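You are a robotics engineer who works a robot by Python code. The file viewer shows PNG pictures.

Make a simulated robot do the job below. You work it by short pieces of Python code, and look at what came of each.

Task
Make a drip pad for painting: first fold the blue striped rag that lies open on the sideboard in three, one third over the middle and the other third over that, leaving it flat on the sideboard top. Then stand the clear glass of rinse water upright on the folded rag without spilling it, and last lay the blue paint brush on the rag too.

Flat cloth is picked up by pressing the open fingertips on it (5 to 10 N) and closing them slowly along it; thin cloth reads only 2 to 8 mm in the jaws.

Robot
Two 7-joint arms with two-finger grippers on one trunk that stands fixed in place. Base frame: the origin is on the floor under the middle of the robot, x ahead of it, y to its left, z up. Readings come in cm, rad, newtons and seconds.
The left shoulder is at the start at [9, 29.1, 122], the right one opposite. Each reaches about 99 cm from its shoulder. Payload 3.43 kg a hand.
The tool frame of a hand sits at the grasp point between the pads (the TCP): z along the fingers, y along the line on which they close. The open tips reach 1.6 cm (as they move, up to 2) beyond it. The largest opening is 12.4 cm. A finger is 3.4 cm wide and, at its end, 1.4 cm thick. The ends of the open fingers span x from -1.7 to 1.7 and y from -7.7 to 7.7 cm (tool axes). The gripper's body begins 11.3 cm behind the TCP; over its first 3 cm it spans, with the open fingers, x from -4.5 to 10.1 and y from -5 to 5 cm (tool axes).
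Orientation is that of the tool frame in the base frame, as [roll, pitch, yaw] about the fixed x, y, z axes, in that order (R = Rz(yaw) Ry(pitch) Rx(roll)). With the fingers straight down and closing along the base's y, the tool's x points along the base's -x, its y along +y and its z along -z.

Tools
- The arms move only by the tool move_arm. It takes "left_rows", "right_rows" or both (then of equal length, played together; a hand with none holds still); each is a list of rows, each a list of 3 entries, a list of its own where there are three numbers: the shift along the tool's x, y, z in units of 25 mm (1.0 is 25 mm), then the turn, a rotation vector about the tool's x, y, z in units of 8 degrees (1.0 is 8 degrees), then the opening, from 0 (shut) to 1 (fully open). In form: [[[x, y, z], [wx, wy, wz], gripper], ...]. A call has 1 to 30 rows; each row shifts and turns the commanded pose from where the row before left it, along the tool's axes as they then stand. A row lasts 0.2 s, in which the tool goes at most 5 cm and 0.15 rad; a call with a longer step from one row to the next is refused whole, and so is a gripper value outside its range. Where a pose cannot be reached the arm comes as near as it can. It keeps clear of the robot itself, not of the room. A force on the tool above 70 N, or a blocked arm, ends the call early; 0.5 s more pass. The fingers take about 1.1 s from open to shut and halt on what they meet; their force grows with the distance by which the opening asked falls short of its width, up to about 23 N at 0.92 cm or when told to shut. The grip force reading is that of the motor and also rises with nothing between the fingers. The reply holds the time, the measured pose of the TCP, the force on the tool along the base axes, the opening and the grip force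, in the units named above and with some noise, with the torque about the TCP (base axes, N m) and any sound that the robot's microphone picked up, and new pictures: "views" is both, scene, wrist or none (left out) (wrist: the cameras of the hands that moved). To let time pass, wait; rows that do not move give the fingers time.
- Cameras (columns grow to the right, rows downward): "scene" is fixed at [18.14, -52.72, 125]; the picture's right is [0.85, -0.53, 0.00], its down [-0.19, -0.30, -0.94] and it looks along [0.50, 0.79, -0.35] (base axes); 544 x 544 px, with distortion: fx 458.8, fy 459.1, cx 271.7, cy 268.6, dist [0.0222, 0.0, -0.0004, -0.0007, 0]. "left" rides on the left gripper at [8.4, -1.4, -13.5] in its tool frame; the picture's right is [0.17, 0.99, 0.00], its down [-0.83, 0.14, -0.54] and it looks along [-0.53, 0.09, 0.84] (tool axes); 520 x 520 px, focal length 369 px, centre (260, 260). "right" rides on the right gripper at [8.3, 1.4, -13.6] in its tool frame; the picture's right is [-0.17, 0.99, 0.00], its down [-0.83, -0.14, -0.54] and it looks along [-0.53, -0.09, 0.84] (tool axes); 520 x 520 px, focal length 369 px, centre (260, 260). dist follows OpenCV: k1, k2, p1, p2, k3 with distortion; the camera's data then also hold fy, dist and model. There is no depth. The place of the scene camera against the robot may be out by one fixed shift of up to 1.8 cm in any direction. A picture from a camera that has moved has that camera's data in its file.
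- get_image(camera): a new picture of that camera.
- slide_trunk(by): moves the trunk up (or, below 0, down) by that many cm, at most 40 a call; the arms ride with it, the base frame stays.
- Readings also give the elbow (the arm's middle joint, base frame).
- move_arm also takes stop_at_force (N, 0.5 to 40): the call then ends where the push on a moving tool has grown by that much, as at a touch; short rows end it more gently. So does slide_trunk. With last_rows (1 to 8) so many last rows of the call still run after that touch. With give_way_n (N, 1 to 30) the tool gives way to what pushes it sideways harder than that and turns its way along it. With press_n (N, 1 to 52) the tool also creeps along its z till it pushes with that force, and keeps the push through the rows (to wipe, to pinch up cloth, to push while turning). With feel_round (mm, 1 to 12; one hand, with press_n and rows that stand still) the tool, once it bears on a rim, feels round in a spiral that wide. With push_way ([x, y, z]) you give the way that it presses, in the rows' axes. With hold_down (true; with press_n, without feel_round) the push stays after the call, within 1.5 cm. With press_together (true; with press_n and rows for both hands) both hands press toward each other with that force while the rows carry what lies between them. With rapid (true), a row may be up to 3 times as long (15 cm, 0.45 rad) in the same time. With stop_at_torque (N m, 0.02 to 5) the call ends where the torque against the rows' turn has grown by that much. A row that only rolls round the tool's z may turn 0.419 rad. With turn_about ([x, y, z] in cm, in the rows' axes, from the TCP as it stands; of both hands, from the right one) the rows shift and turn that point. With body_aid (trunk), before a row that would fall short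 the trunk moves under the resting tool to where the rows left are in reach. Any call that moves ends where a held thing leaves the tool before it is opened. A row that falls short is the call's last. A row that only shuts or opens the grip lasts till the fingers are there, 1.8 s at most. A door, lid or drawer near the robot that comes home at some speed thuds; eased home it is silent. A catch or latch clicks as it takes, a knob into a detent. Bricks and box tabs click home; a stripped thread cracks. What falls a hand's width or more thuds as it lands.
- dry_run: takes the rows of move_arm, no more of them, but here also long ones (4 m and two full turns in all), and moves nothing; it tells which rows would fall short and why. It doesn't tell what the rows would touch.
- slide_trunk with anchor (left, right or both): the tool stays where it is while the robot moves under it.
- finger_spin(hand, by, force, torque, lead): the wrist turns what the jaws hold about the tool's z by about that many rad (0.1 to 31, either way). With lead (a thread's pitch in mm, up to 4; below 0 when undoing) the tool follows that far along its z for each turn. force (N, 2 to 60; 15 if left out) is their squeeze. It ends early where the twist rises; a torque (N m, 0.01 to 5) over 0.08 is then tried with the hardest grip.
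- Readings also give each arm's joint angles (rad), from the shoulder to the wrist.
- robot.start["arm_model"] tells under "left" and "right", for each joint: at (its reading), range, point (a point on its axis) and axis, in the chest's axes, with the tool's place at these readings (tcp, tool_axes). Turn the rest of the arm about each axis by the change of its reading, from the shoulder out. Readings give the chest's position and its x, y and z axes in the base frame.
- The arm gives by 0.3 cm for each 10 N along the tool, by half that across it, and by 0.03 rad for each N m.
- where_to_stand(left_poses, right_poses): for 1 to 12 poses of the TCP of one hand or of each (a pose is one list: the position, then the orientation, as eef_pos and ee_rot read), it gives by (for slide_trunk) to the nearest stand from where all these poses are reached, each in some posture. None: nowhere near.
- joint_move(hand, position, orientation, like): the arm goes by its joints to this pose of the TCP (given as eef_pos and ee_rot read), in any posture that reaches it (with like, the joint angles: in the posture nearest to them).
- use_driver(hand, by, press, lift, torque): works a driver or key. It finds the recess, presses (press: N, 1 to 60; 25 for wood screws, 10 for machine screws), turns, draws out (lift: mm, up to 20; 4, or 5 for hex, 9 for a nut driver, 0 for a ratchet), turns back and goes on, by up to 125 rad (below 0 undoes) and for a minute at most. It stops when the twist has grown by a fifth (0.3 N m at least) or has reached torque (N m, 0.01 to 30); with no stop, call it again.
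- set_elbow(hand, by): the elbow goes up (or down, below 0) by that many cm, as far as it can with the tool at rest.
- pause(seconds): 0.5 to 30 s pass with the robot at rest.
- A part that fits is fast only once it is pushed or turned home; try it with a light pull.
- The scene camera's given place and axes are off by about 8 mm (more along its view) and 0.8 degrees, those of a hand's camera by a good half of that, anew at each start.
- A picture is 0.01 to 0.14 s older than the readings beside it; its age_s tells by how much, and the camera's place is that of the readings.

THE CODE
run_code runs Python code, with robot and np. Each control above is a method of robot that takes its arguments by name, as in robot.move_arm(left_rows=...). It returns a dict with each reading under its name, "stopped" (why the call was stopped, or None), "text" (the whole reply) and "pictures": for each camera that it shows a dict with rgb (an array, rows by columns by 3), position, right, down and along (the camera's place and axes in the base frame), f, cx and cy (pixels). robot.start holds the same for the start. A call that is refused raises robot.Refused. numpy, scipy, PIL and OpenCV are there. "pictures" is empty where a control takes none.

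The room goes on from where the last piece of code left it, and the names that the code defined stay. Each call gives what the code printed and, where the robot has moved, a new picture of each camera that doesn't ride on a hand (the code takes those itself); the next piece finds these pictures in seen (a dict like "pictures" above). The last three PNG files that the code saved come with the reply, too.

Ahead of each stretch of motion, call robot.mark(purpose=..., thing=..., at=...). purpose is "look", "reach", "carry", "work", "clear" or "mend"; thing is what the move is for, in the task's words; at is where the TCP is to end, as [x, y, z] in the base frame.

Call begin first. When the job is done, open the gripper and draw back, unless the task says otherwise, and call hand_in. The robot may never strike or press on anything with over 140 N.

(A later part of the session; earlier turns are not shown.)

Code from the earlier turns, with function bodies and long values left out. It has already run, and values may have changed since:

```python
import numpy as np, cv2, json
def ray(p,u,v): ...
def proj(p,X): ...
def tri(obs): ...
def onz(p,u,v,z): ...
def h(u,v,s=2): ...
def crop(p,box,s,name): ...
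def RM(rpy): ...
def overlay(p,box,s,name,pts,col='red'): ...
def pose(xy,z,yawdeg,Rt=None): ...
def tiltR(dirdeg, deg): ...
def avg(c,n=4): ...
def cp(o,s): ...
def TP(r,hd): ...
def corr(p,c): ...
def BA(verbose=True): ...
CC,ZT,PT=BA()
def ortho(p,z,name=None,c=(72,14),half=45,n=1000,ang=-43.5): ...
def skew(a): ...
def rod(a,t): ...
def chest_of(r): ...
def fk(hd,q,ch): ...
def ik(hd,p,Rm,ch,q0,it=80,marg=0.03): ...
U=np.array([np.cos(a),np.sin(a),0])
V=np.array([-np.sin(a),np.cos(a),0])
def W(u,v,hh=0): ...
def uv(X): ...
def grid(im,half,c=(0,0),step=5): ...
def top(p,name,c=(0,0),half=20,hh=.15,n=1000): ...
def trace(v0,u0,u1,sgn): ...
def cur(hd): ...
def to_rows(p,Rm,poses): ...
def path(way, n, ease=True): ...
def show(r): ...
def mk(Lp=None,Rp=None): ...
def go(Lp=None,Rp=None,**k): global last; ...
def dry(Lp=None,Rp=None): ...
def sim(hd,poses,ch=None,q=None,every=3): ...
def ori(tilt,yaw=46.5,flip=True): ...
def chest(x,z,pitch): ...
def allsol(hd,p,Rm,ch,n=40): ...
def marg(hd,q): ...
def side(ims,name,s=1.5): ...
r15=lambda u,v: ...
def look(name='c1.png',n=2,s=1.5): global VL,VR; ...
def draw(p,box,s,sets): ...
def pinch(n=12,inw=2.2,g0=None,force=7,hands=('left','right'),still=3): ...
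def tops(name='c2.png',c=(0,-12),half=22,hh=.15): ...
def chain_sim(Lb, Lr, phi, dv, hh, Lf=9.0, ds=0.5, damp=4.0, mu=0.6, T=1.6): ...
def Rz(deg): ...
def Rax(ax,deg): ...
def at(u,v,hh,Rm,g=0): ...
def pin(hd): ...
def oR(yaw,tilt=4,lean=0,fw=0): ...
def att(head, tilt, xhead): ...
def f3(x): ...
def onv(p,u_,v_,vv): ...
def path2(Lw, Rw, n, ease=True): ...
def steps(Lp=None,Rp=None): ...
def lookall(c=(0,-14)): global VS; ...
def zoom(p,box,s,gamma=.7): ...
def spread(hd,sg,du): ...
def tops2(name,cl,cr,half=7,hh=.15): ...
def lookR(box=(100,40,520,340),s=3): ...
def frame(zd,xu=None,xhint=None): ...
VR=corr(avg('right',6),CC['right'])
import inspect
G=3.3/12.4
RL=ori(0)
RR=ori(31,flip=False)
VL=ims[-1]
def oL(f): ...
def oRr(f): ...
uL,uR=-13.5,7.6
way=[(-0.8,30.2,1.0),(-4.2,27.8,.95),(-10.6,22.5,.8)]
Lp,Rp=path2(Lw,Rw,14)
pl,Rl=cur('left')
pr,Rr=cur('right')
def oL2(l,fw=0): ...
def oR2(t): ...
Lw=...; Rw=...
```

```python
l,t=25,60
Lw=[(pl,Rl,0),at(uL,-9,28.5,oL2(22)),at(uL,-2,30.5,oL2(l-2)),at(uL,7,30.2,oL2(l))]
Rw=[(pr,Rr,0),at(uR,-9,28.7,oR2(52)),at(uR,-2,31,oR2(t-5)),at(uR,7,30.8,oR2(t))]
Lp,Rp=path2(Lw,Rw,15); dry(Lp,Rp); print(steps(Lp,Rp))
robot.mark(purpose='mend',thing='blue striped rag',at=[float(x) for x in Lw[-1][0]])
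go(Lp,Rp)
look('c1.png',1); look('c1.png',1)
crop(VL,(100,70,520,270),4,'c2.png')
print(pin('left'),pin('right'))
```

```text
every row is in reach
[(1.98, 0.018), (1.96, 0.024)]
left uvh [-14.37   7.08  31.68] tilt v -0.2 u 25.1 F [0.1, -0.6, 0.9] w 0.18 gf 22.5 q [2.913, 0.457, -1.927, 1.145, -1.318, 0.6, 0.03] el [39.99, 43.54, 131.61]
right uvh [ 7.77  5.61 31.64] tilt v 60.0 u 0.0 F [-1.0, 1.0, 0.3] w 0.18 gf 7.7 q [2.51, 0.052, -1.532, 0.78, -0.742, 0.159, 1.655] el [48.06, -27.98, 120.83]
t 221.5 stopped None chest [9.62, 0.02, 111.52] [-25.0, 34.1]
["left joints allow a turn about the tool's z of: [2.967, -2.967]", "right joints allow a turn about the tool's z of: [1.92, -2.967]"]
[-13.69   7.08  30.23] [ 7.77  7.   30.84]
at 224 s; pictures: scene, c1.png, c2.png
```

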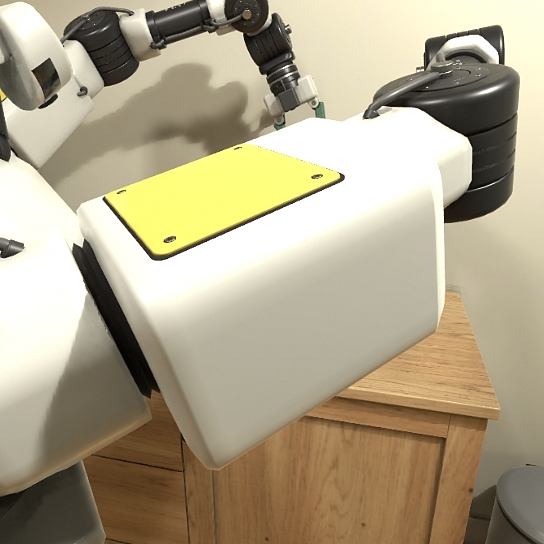

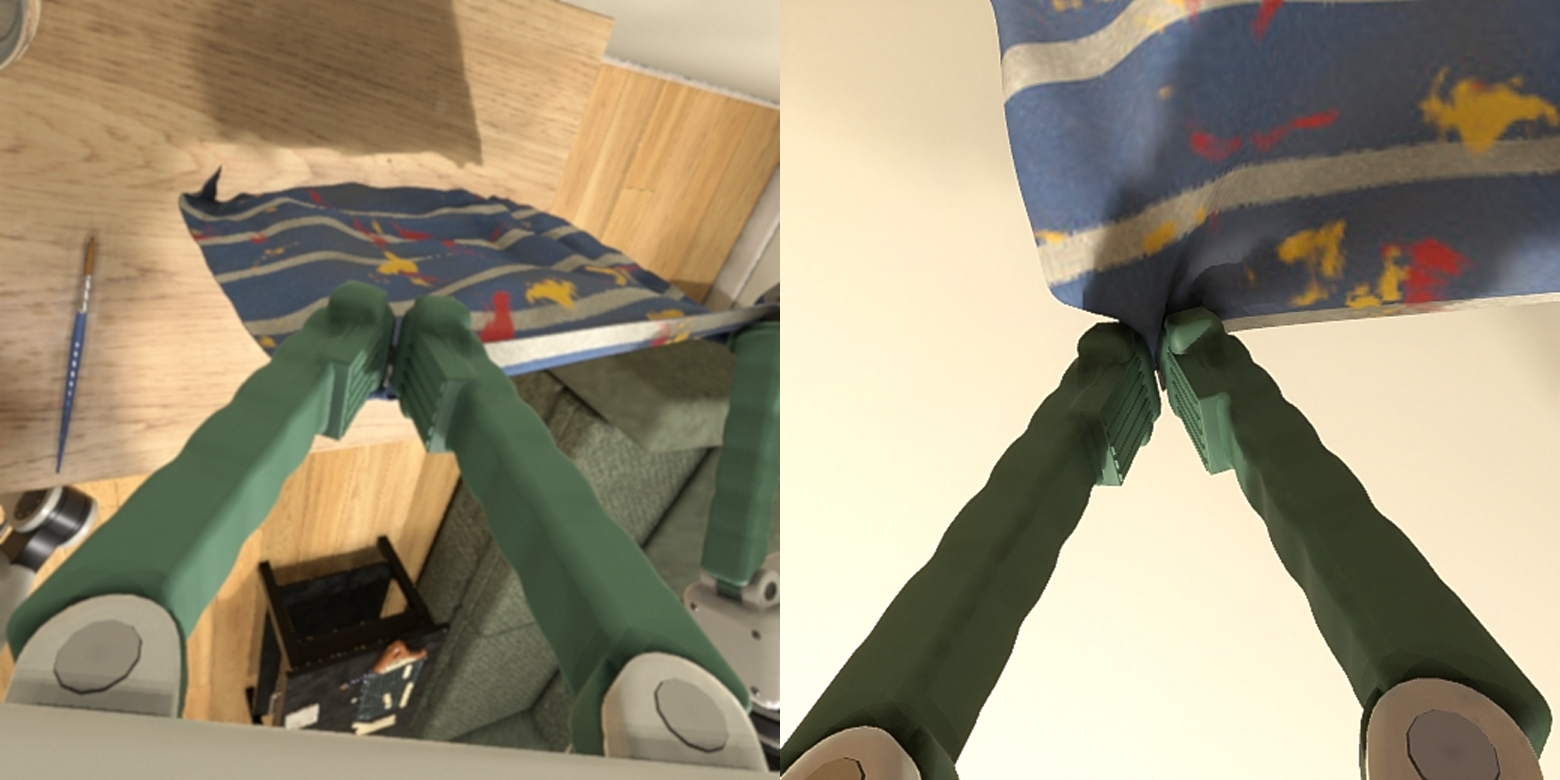

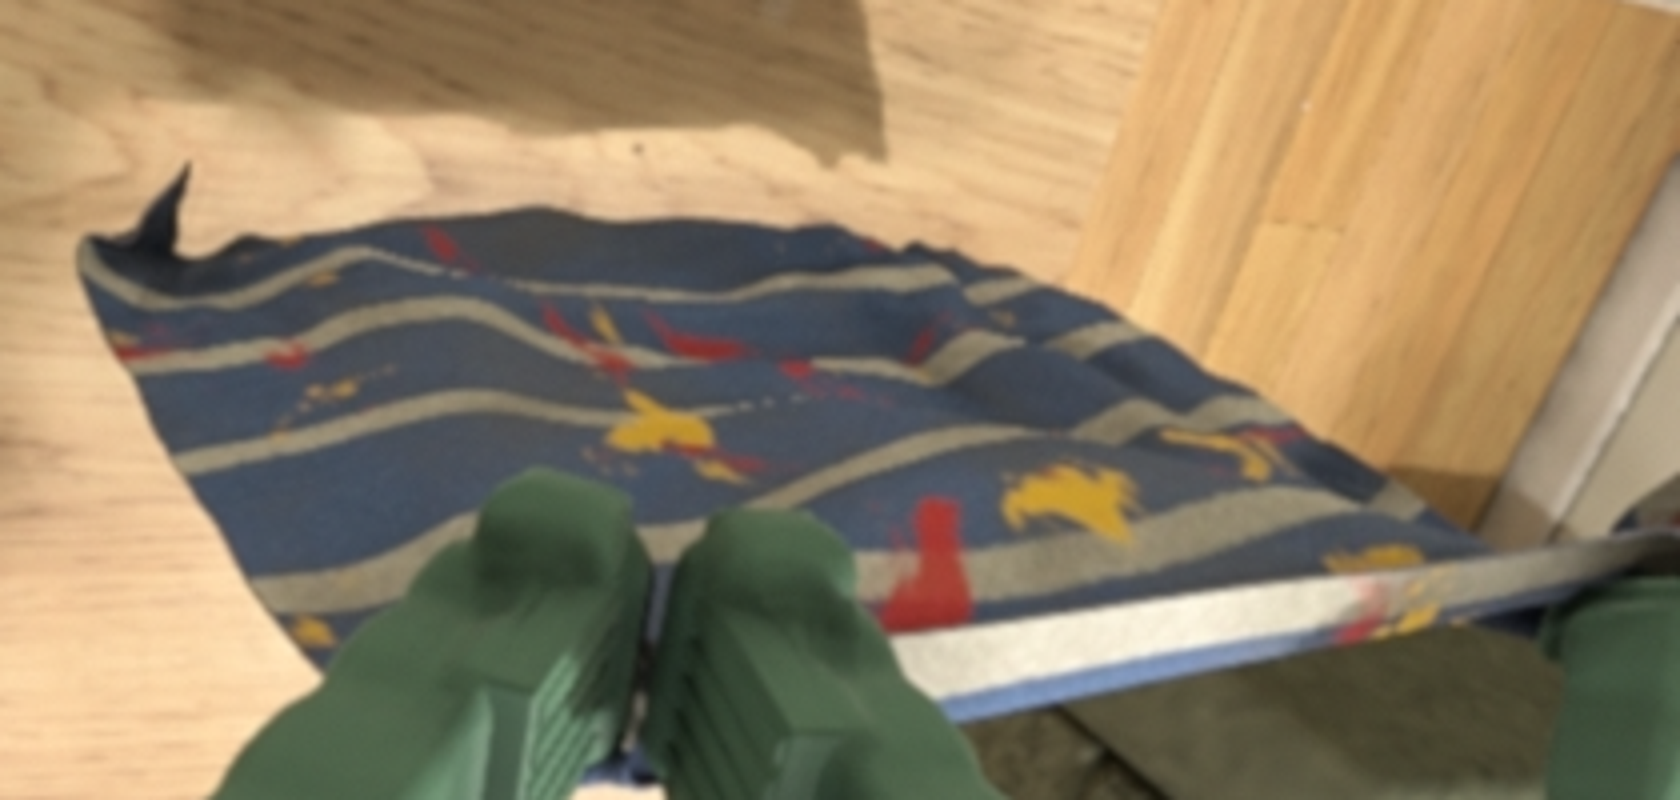

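```python
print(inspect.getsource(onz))
cpos=uv(np.array(VL['position'])); print(cpos)
def px(x,y): return (100+x/4,70+y/4)
for e,s in[((300,238),(330,110)),((540,210),(600,130)),((830,226),(830,165))]:
    E=uv(onz(VL,px(*e),ZT)); Sx=uv(onz(VL,px(*s),ZT))
    # edge point = E+(cpos-E)*h/cpos[2]; v+0.72h = Sx[1]
    k=(cpos[1]-E[1])/cpos[2]; hh=(Sx[1]-E[1])/(k+0.72); print(E,Sx,'h',hh,'pt',E+(cpos-E)*hh/cpos[2])
```

```text
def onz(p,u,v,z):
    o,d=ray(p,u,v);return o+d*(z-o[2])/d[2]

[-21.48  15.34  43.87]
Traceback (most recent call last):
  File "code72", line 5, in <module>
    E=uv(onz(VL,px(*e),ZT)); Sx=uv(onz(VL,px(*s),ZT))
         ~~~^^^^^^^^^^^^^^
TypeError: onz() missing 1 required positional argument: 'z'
at 224 s; pictures: none, as the robot has not moved
```

```python
for e,s in[((300,238),(330,110)),((540,210),(600,130)),((830,226),(830,165))]:
    E=uv(onz(VL,*px(*e),ZT)); Sx=uv(onz(VL,*px(*s),ZT))
    k=(cpos[1]-E[1])/cpos[2]; hh=(Sx[1]-E[1])/(k+0.72); print(E,Sx,'h',hh,'pt',E+(cpos-E)*hh/cpos[2])
```

```text
[-10.15   3.     0.  ] [-9.48  6.6   0.  ] h 3.592606278177708 pt [-11.08   4.01   3.59]
[-2.73  4.29  0.  ] [-1.12  6.79  0.  ] h 2.568132302459457 pt [-3.83  4.94  2.57]
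[7.94 4.47 0.  ] [7.38 6.43 0.  ] h 2.0194643816481395 pt [6.59 4.97 2.02]
at 224 s; pictures: none, as the robot has not moved
```

```python
pl,Rl=cur('left'); pr,Rr=cur('right')
Lw=[(pl,Rl,0),at(uL,5.6,27.6,oL2(24)),at(uL,-1.0,25.0,oL2(21)),at(uL,-4.2,22,oL2(17))]
Rw=[(pr,Rr,0),at(uR,5.6,29.3,oR2(59)),at(uR,-1.0,26.6,oR2(53)),at(uR,-4.5,22.8,oR2(46))]
Lp,Rp=path2(Lw,Rw,13); dry(Lp,Rp); print(steps(Lp,Rp))
robot.mark(purpose='work',thing='blue striped rag',at=[float(x) for x in Lw[-1][0]])
go(Lp,Rp)
look('c1.png',2)
crop(VL,(130,50,520,250),4,'c2.png')
top(VL,'c3.png',c=(-4,-4),half=20)
print(pin('left'),pin('right'))
```

```text
every row is in reach
[(1.4, 0.017), (1.4, 0.029)]
left uvh [-13.77  -4.17  23.46] tilt v 0.1 u 17.2 F [-0.3, -0.3, -0.6] w 0.18 gf 22.8 q [2.84, 0.429, -1.824, 1.518, -1.307, 0.447, 0.398] el [41.54, 42.19, 130.2]
right uvh [ 7.36 -5.62 23.89] tilt v 45.8 u 0.2 F [0.1, -0.3, 0.2] w 0.18 gf 7.1 q [2.496, 0.29, -1.524, 1.218, -0.979, 0.061, 1.792] el [47.8, -37.07, 120.28]
t 228.4 stopped None chest [9.67, 0.01, 111.6] [-25.0, 34.1]
["left joints allow a turn about the tool's z of: [3.491, -2.618]", "right joints allow a turn about the tool's z of: [1.396, -5.411]"]
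[-13.29  -4.17  21.93] [ 7.36 -4.47 22.78]
at 229 s; pictures: scene, c1.png, c2.png, c3.png
```

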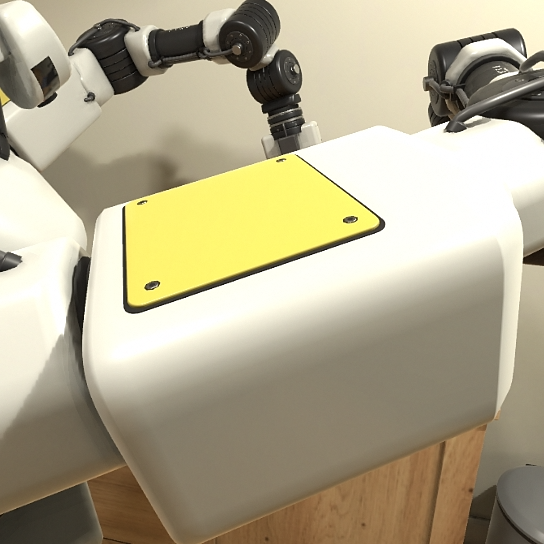

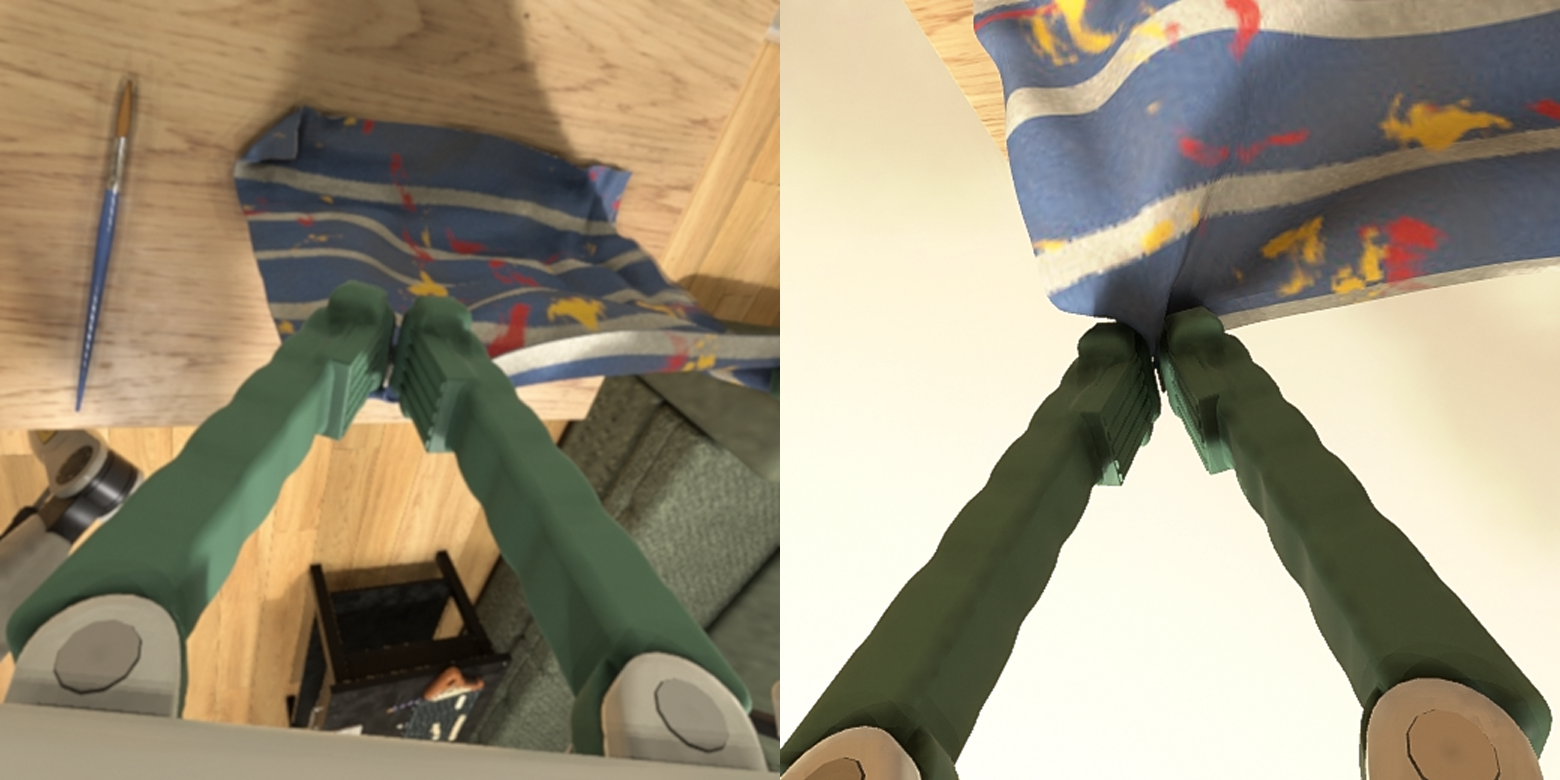

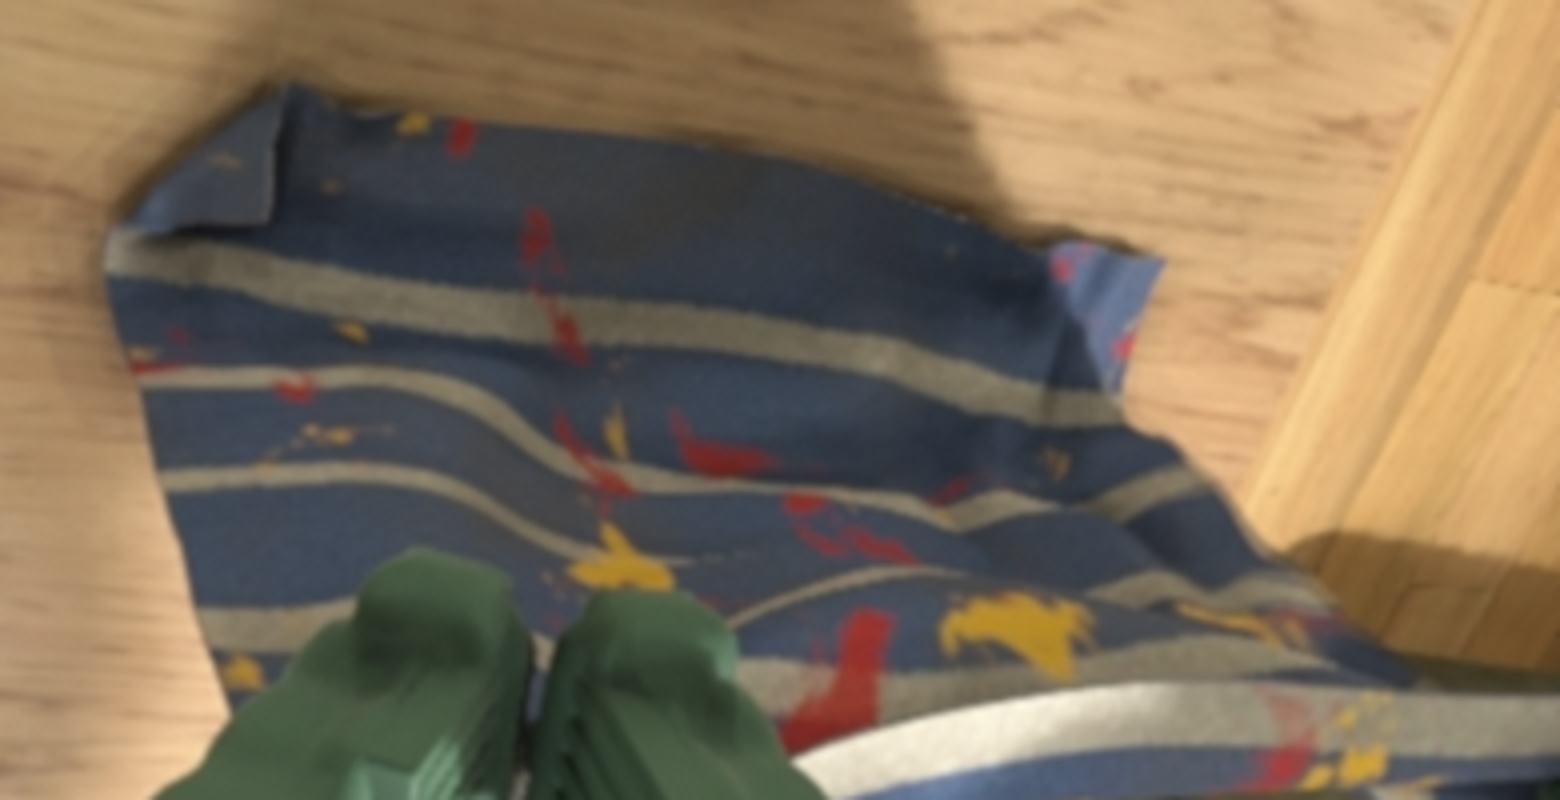

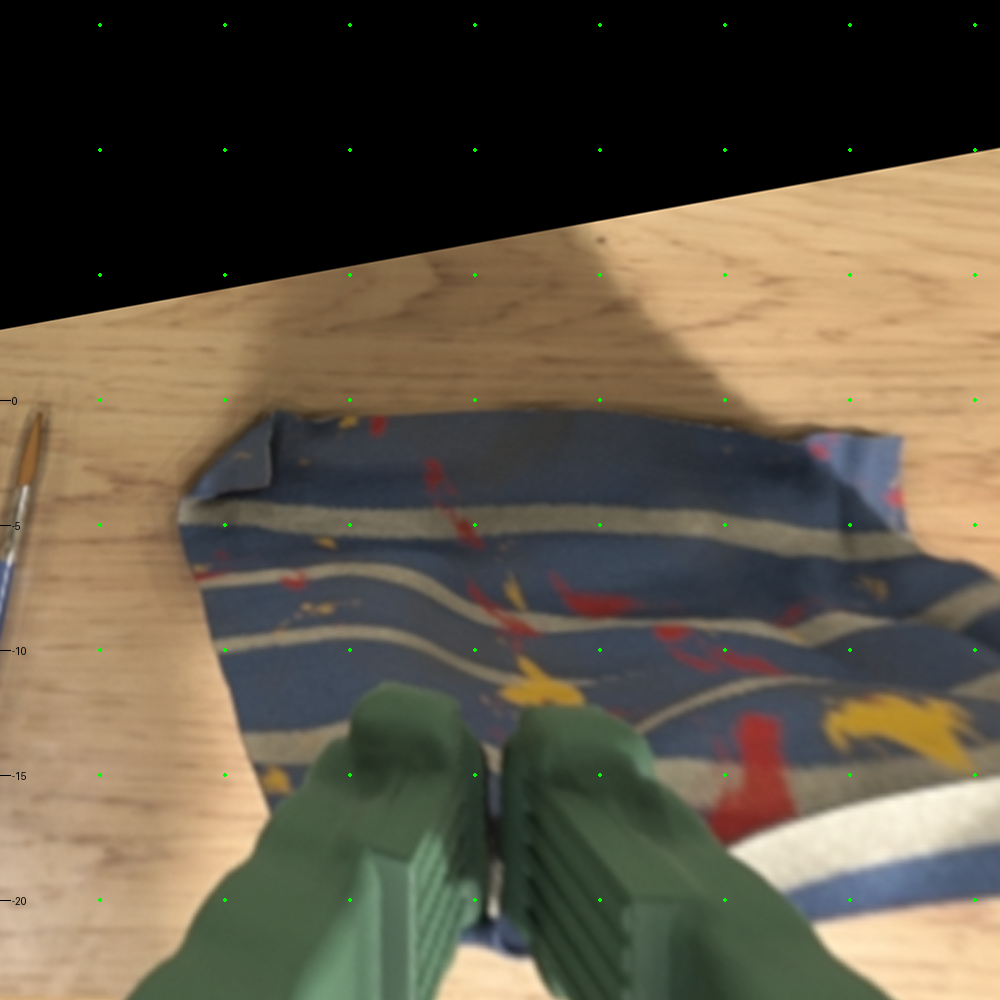

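```python
pl,Rl=cur('left'); pr,Rr=cur('right')
uL,uR=-13.3,7.9
wl=[(-11.5,15.5,10),(-17.6,9.6,4),(-18.0,7.6,2),(-15.0,4.6,0),(-12.4,2.2,0),(-11.1,1.1,0)]
wr=[(-12.3,16.0,39),(-18.6,10.0,33),(-19.0,8.0,32),(-16.0,5.1,31),(-13.4,2.8,31),(-12.1,1.7,31)]
Lw=[(pl,Rl,0)]+[at(uL,v,hh,oL2(a)) for v,hh,a in wl]
Rw=[(pr,Rr,0)]+[at(uR,v,hh,oR2(a)) for v,hh,a in wr]
Lp,Rp=path2(Lw,Rw,26); dry(Lp,Rp); print(steps(Lp,Rp))
robot.mark(purpose='work',thing='blue striped rag',at=[float(x) for x in Lw[-1][0]])
go(Lp,Rp)
look('c1.png',2)
tops2('c2.png',(-12,-15),(7,-13),half=9)
print(pin('left'),pin('right'))
```

```text
every row is in reach
[(1.38, 0.022), (1.4, 0.016)]
left uvh [-13.46 -11.26   2.74] tilt v 0.1 u 0.1 F [-0.4, 0.2, -1.1] w 0.18 gf 22.5 q [2.587, 0.166, -2.011, 1.499, -1.215, 0.37, 0.564] el [47.7, 32.77, 122.17]
right uvh [  7.82 -12.96   3.25] tilt v 30.8 u -0.1 F [-0.5, 0.5, -0.6] w 0.18 gf 7.6 q [2.293, 0.353, -1.656, 1.339, -0.991, -0.028, 1.752] el [48.19, -39.43, 112.41]
t 234.6 stopped None chest [9.68, 0.05, 111.55] [-25.0, 34.1]
["left joints allow a turn about the tool's z of: [3.84, -2.443]", "right joints allow a turn about the tool's z of: [1.396, -5.236]"]
[-13.45 -11.25   1.14] [  7.81 -12.14   1.88]
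at 236 s; pictures: scene, c1.png, c2.png
```

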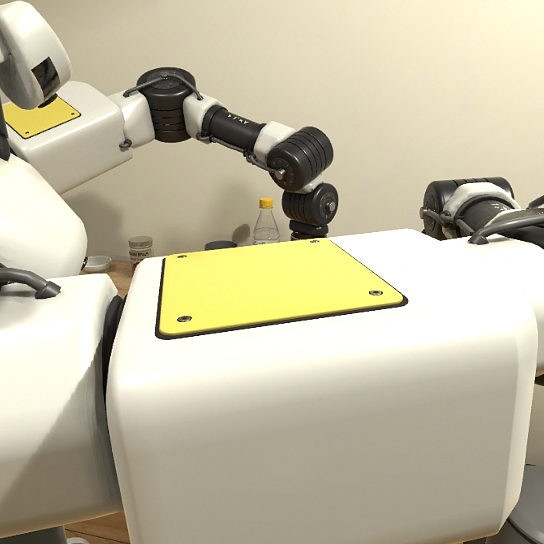

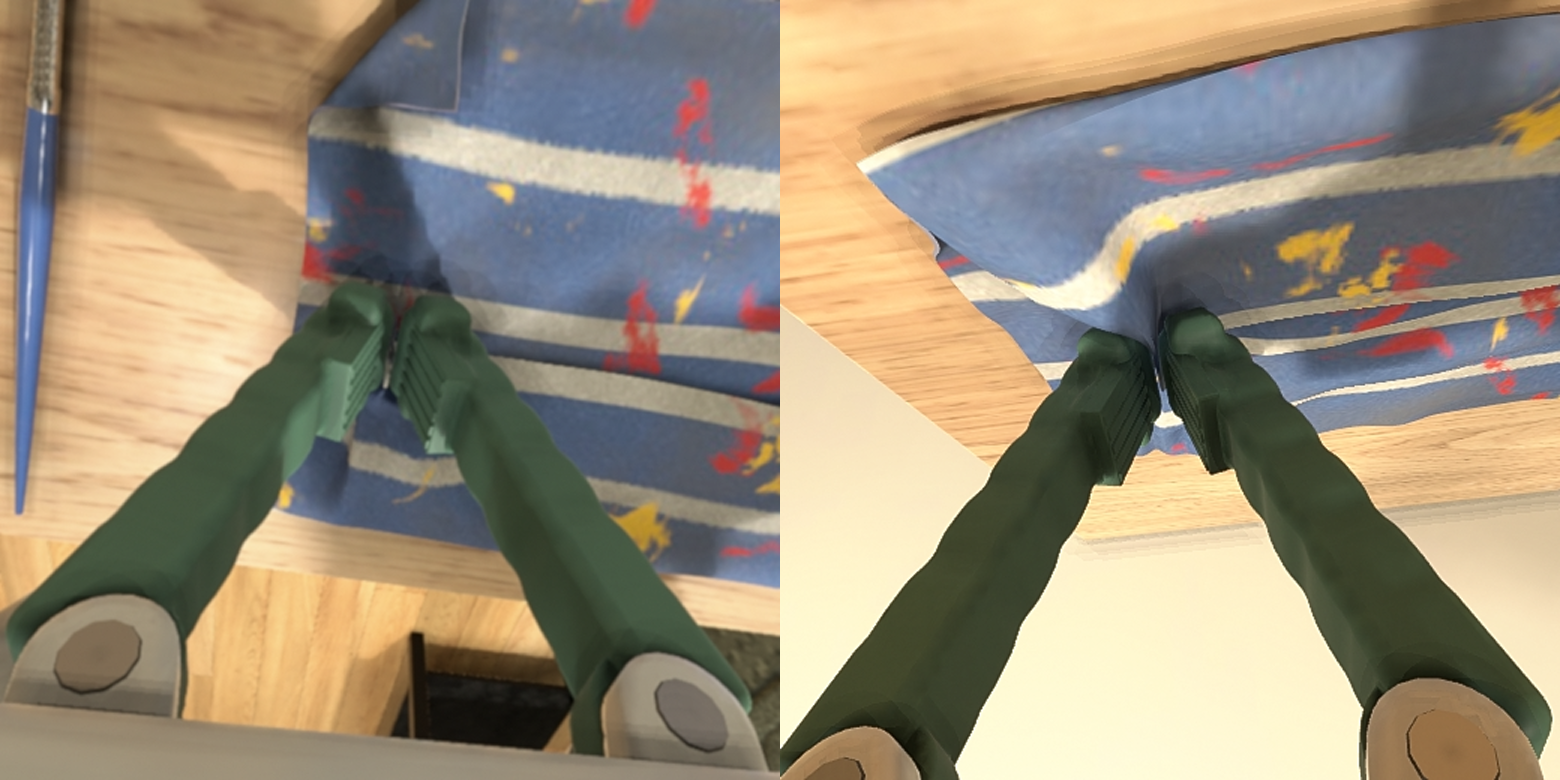

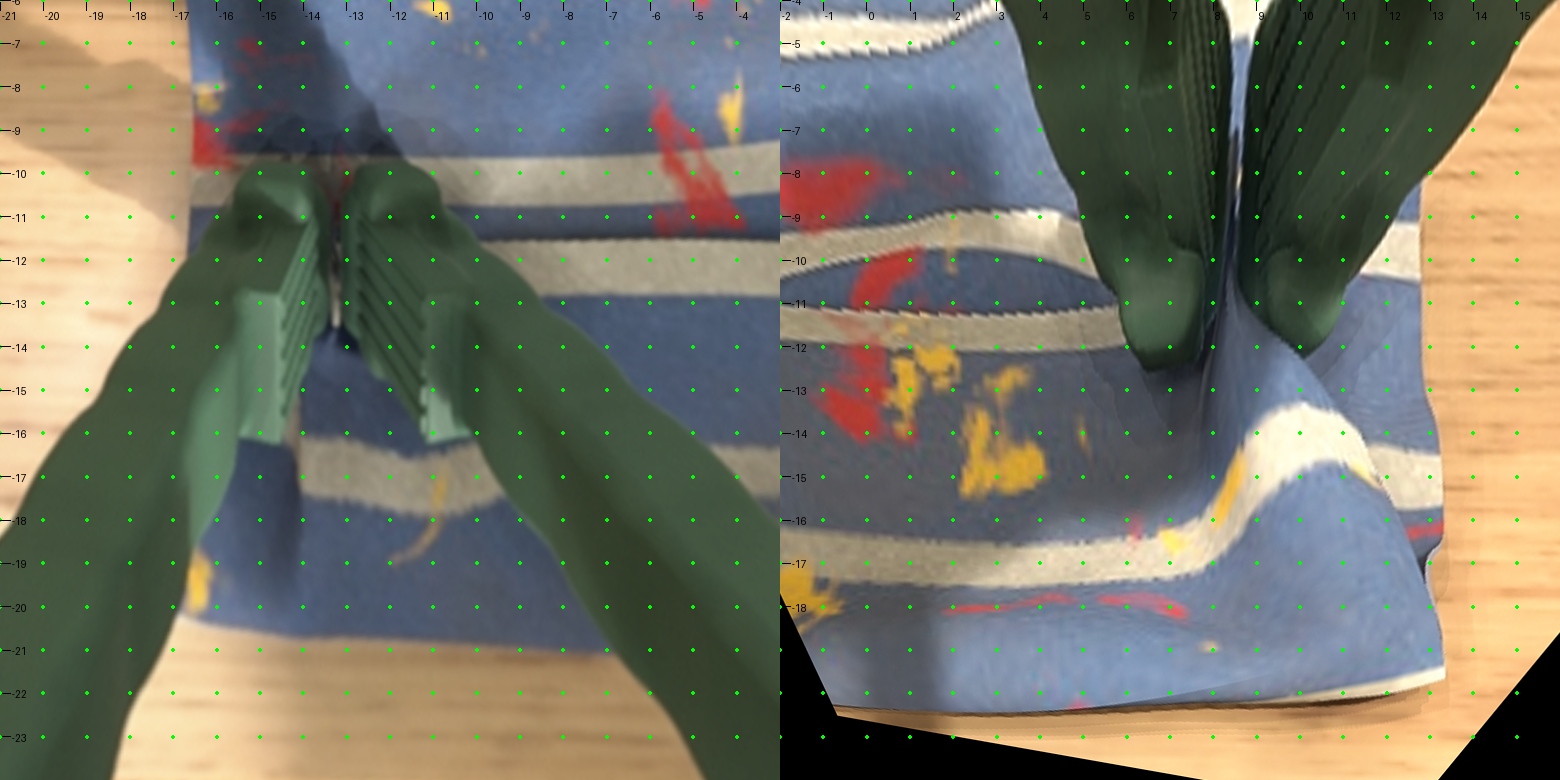

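```python
look('c1.png',4)
top(VL,'c2.png',c=(-3,-12),half=17,hh=.5)
top(VR,'c3.png',c=(-3,-12),half=17,hh=.5)
print(uv(np.array(VL['position'])),uv(np.array(VR['position'])))
```

```text
[-14.67  -2.96  16.99] [  6.21 -27.24  10.3 ]
at 241 s; pictures: c1.png, c2.png, c3.png
```

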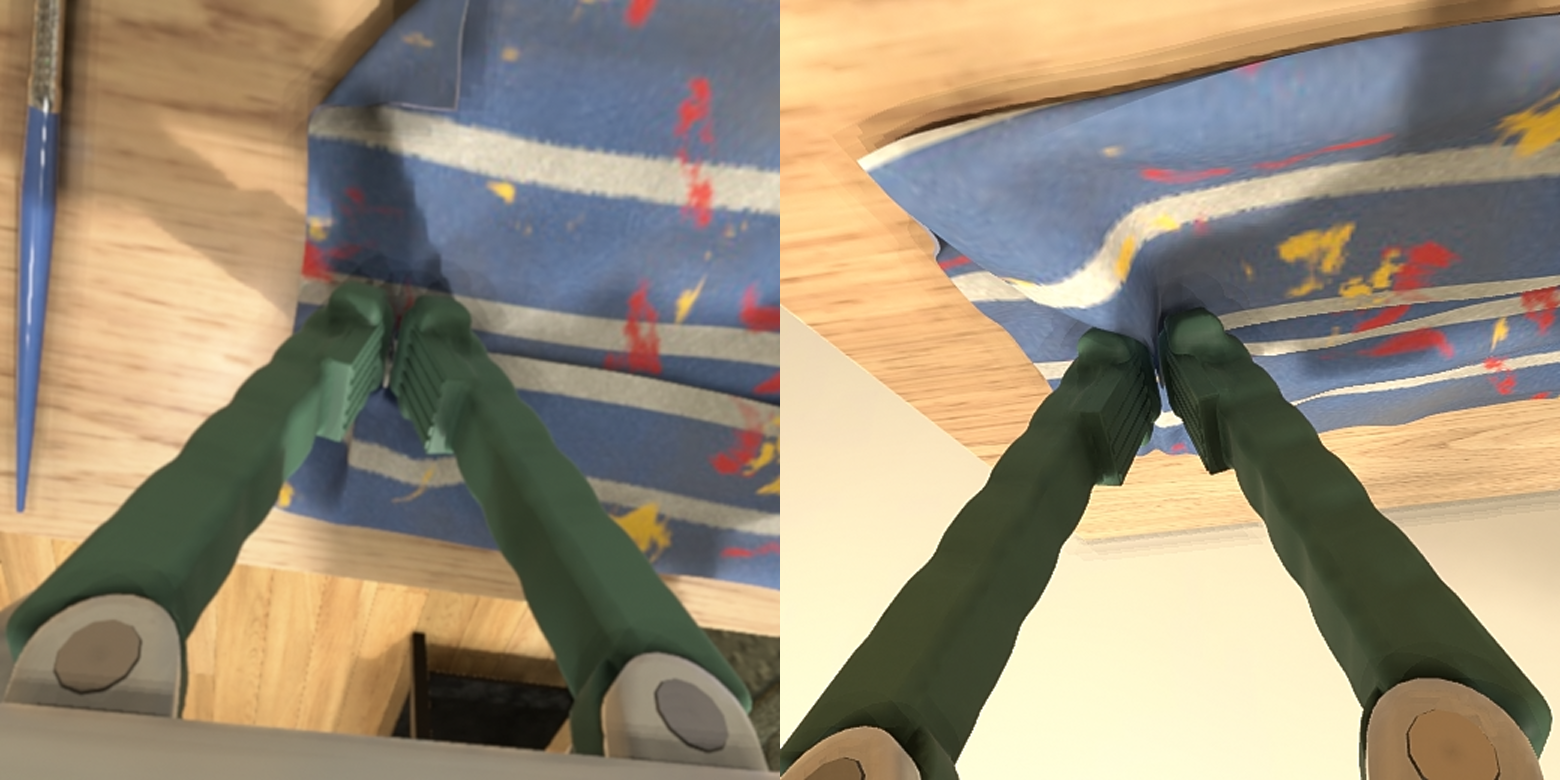

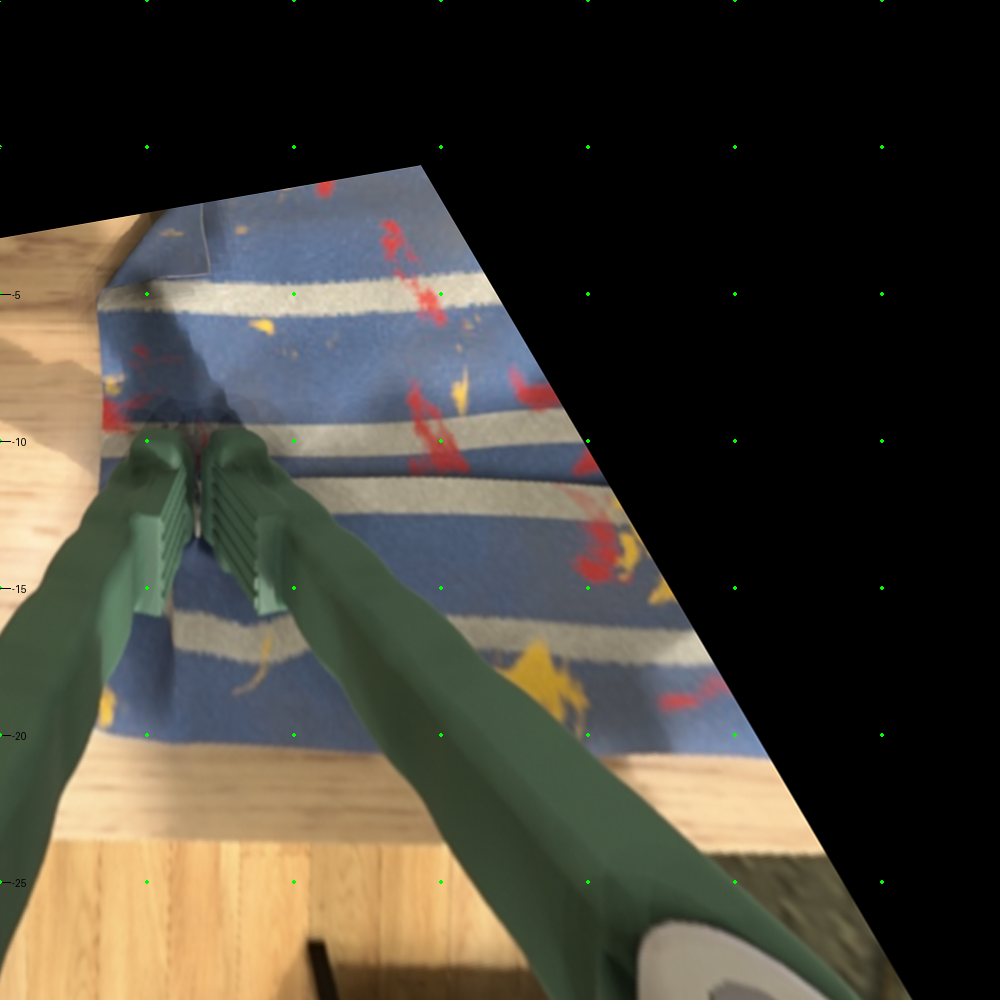

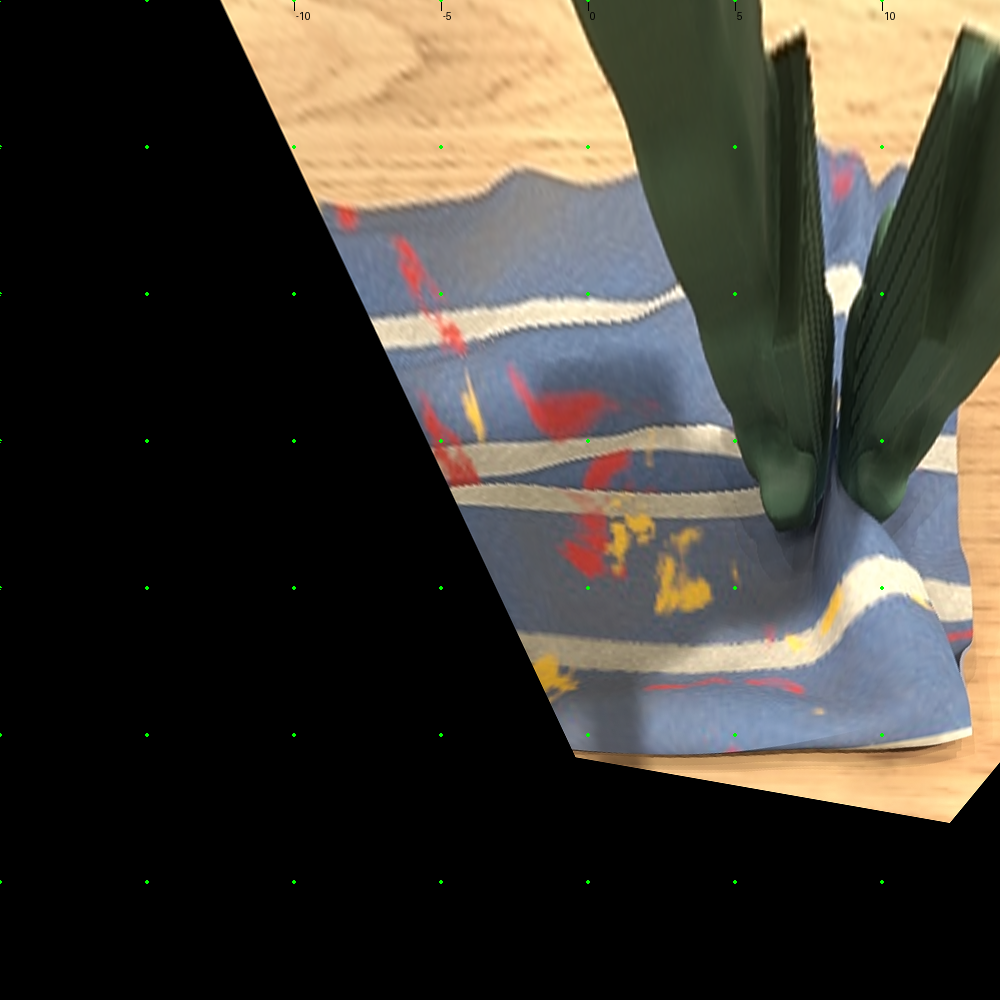

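```python
pl,Rl=cur('left'); pr,Rr=cur('right')
Lp=path([(pl,Rl,0),at(-12.7,-11.1,0.65,RL)],4); Rp=path([(pr,Rr,0),at(8.5,-11.7,1.25,RR)],4)
robot.mark(purpose='work',thing='blue striped rag',at=[float(x) for x in W(-14.1,-11.1,2.4)])
go(Lp,Rp)
pl,Rl=cur('left'); pr,Rr=cur('right')
n=8
Lp=[(pl,Rl,0)]*3+[(pl-U*1.4*i/n,Rl,G*i/n) for i in range(1,n+1)]+[(pl-U*1.4,Rl,G)]
Rp=[(pr,Rr,0)]*3+[(pr+U*1.4*i/n,Rr,G*i/n) for i in range(1,n+1)]+[(pr+U*1.4,Rr,G)]
go(Lp,Rp,press_n=3.0)
look('c1.png',2)
tops2('c2.png',(-12,-14),(8,-14),half=8,hh=.4)
```

```text
left uvh [-12.72 -11.     2.19] tilt v 0.1 u -0.4 F [0.1, -0.6, -0.2] w 0.18 gf 22.8 q [2.588, 0.134, -2.04, 1.457, -1.197, 0.396, 0.553] el [47.95, 31.14, 122.28]
right uvh [  8.69 -12.64   2.66] tilt v 31.4 u 0.0 F [-0.5, -0.2, 0.1] w 0.18 gf 6.9 q [2.297, 0.351, -1.686, 1.316, -0.955, -0.009, 1.744] el [48.45, -39.1, 112.2]
t 242.4 stopped None chest [9.58, 0.04, 111.43] [-25.0, 34.1]
["left joints allow a turn about the tool's z of: [3.84, -2.443]", "right joints allow a turn about the tool's z of: [1.571, -5.236]"]
left uvh [-14.03 -11.05   2.33] tilt v 0.2 u 0.2 F [1.5, -0.8, 3.3] w 3.24 gf 0.0 q [2.594, 0.173, -2.028, 1.52, -1.197, 0.37, 0.574] el [47.77, 32.77, 122.19]
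right uvh [  9.83 -12.44   2.62] tilt v 31.3 u -0.4 F [-1.4, 0.1, 4.9] w 3.3 gf 0.1 q [2.292, 0.346, -1.688, 1.264, -0.953, 0.023, 1.705] el [48.63, -38.88, 111.82]
t 245.1 stopped None chest [9.53, 0.04, 111.43] [-25.0, 34.1]
["left joints allow a turn about the tool's z of: [3.84, -2.443]", "right joints allow a turn about the tool's z of: [1.571, -5.236]"]
at 245 s; pictures: scene, c1.png, c2.png
```

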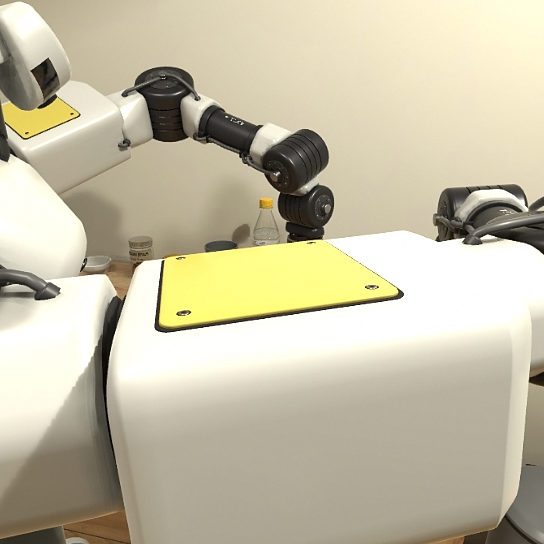

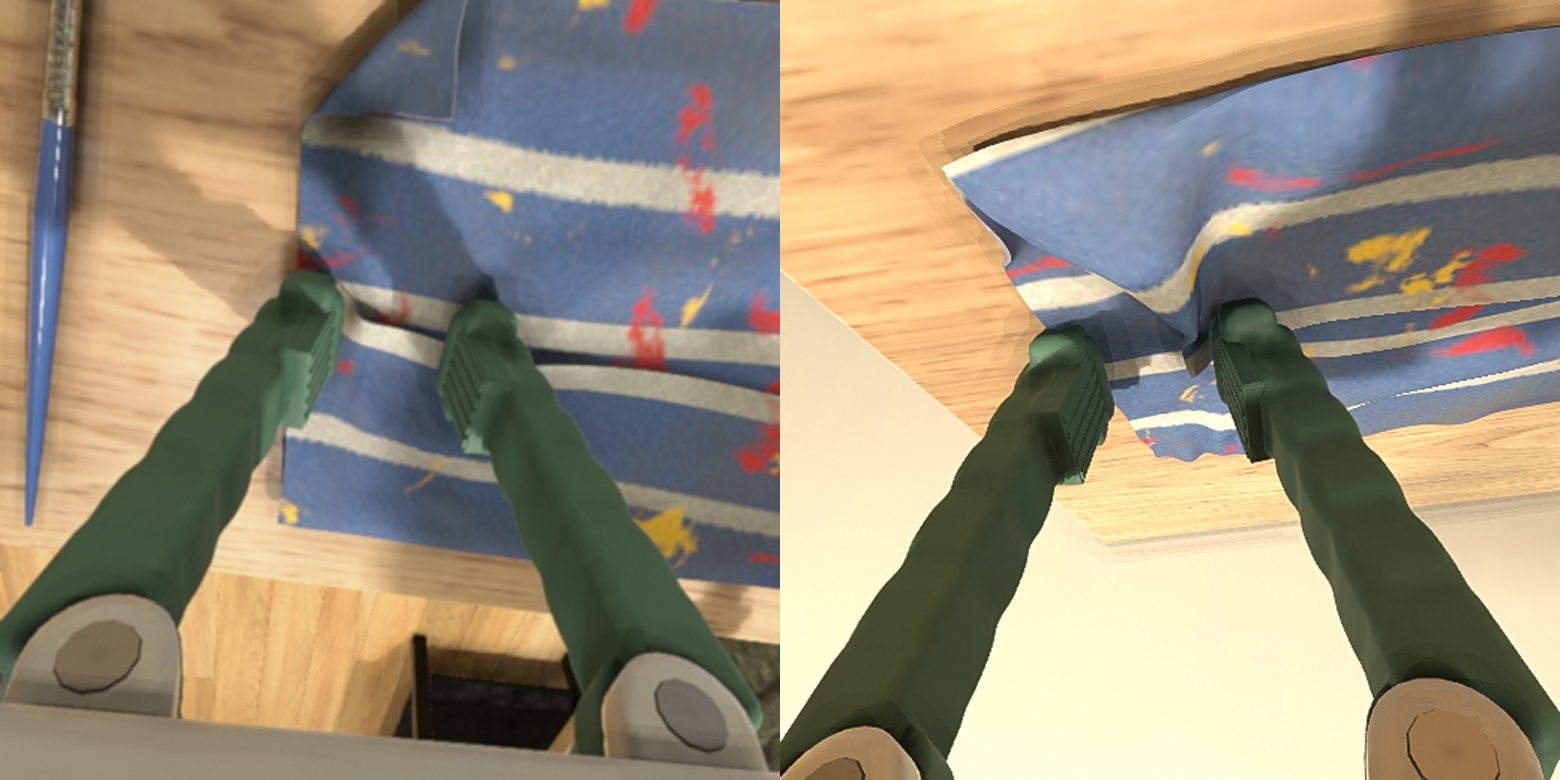

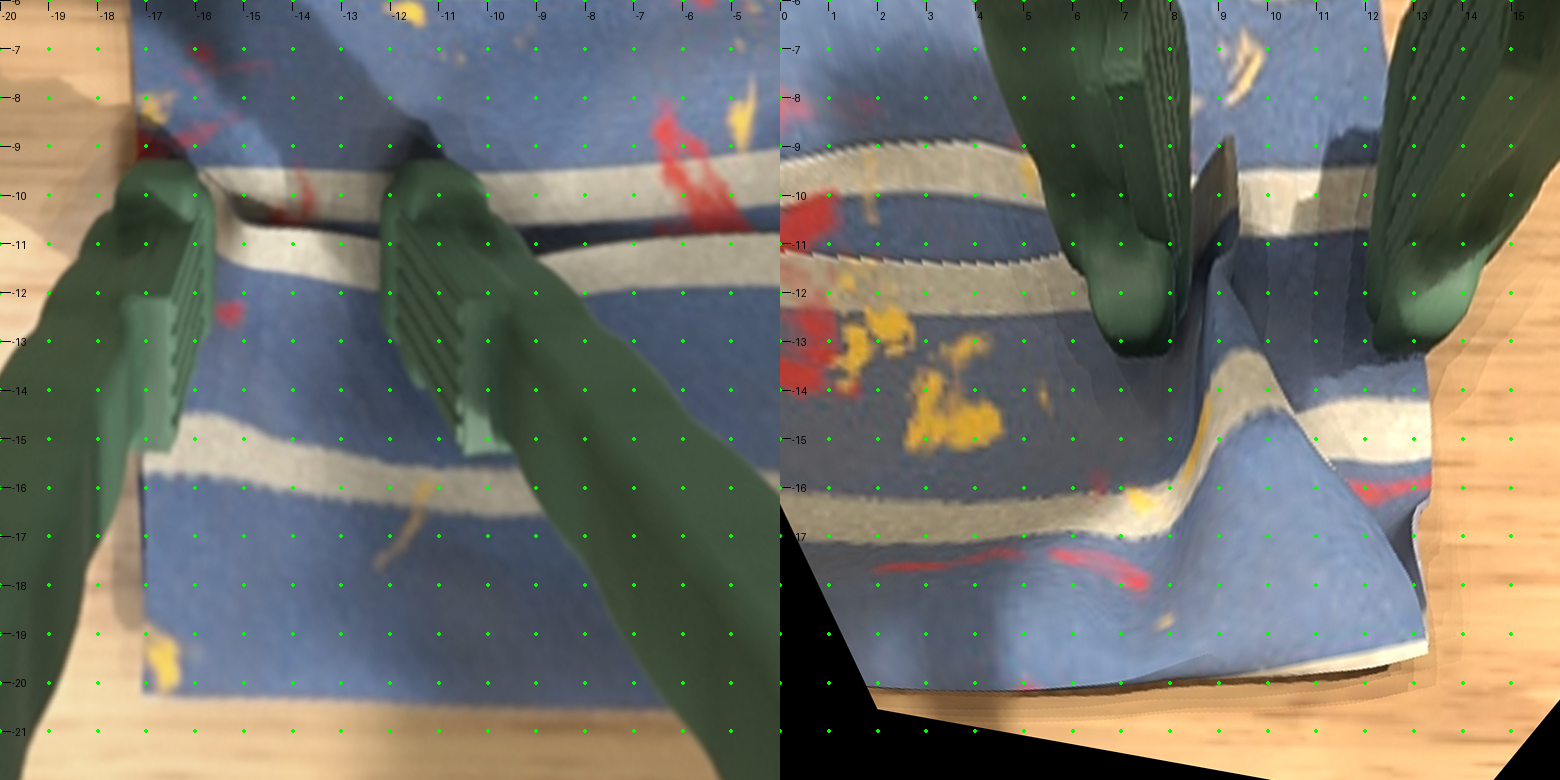

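```python
pr,Rr=cur('right'); a=uv(pr)
Rp=path([(pr,Rr,G),(W(a[0]+0.15,a[1]-0.3,a[2]+0.35),RR,G),(W(a[0]+4.0,a[1]-0.3,a[2]+0.35),RR,G)],9)
dry(None,Rp)
robot.mark(purpose='work',thing='blue striped rag',at=[float(x) for x in Rp[-1][0]])
go(None,Rp)
look('c1.png',2)
tops2('c2.png',(-12,-14),(9,-14),half=8,hh=.4)
```

```text
every row is in reach
left uvh [-14.02 -11.03   2.33] tilt v 0.2 u 0.1 F [-0.3, -0.7, 4.5] w 3.24 gf 0.0 q [2.594, 0.173, -2.028, 1.52, -1.199, 0.37, 0.574] el [47.77, 32.77, 122.19]
right uvh [ 13.79 -12.73   2.65] tilt v 30.9 u 0.2 F [-0.3, -0.1, 0.8] w 3.3 gf 0.0 q [2.297, 0.34, -1.7, 1.141, -0.956, 0.089, 1.607] el [48.35, -38.92, 112.15]
t 247.4 stopped None chest [9.57, 0.03, 111.43] [-25.1, 34.0]
["right joints allow a turn about the tool's z of: [1.745, -5.061]"]
at 247 s; pictures: scene, c1.png, c2.png
```

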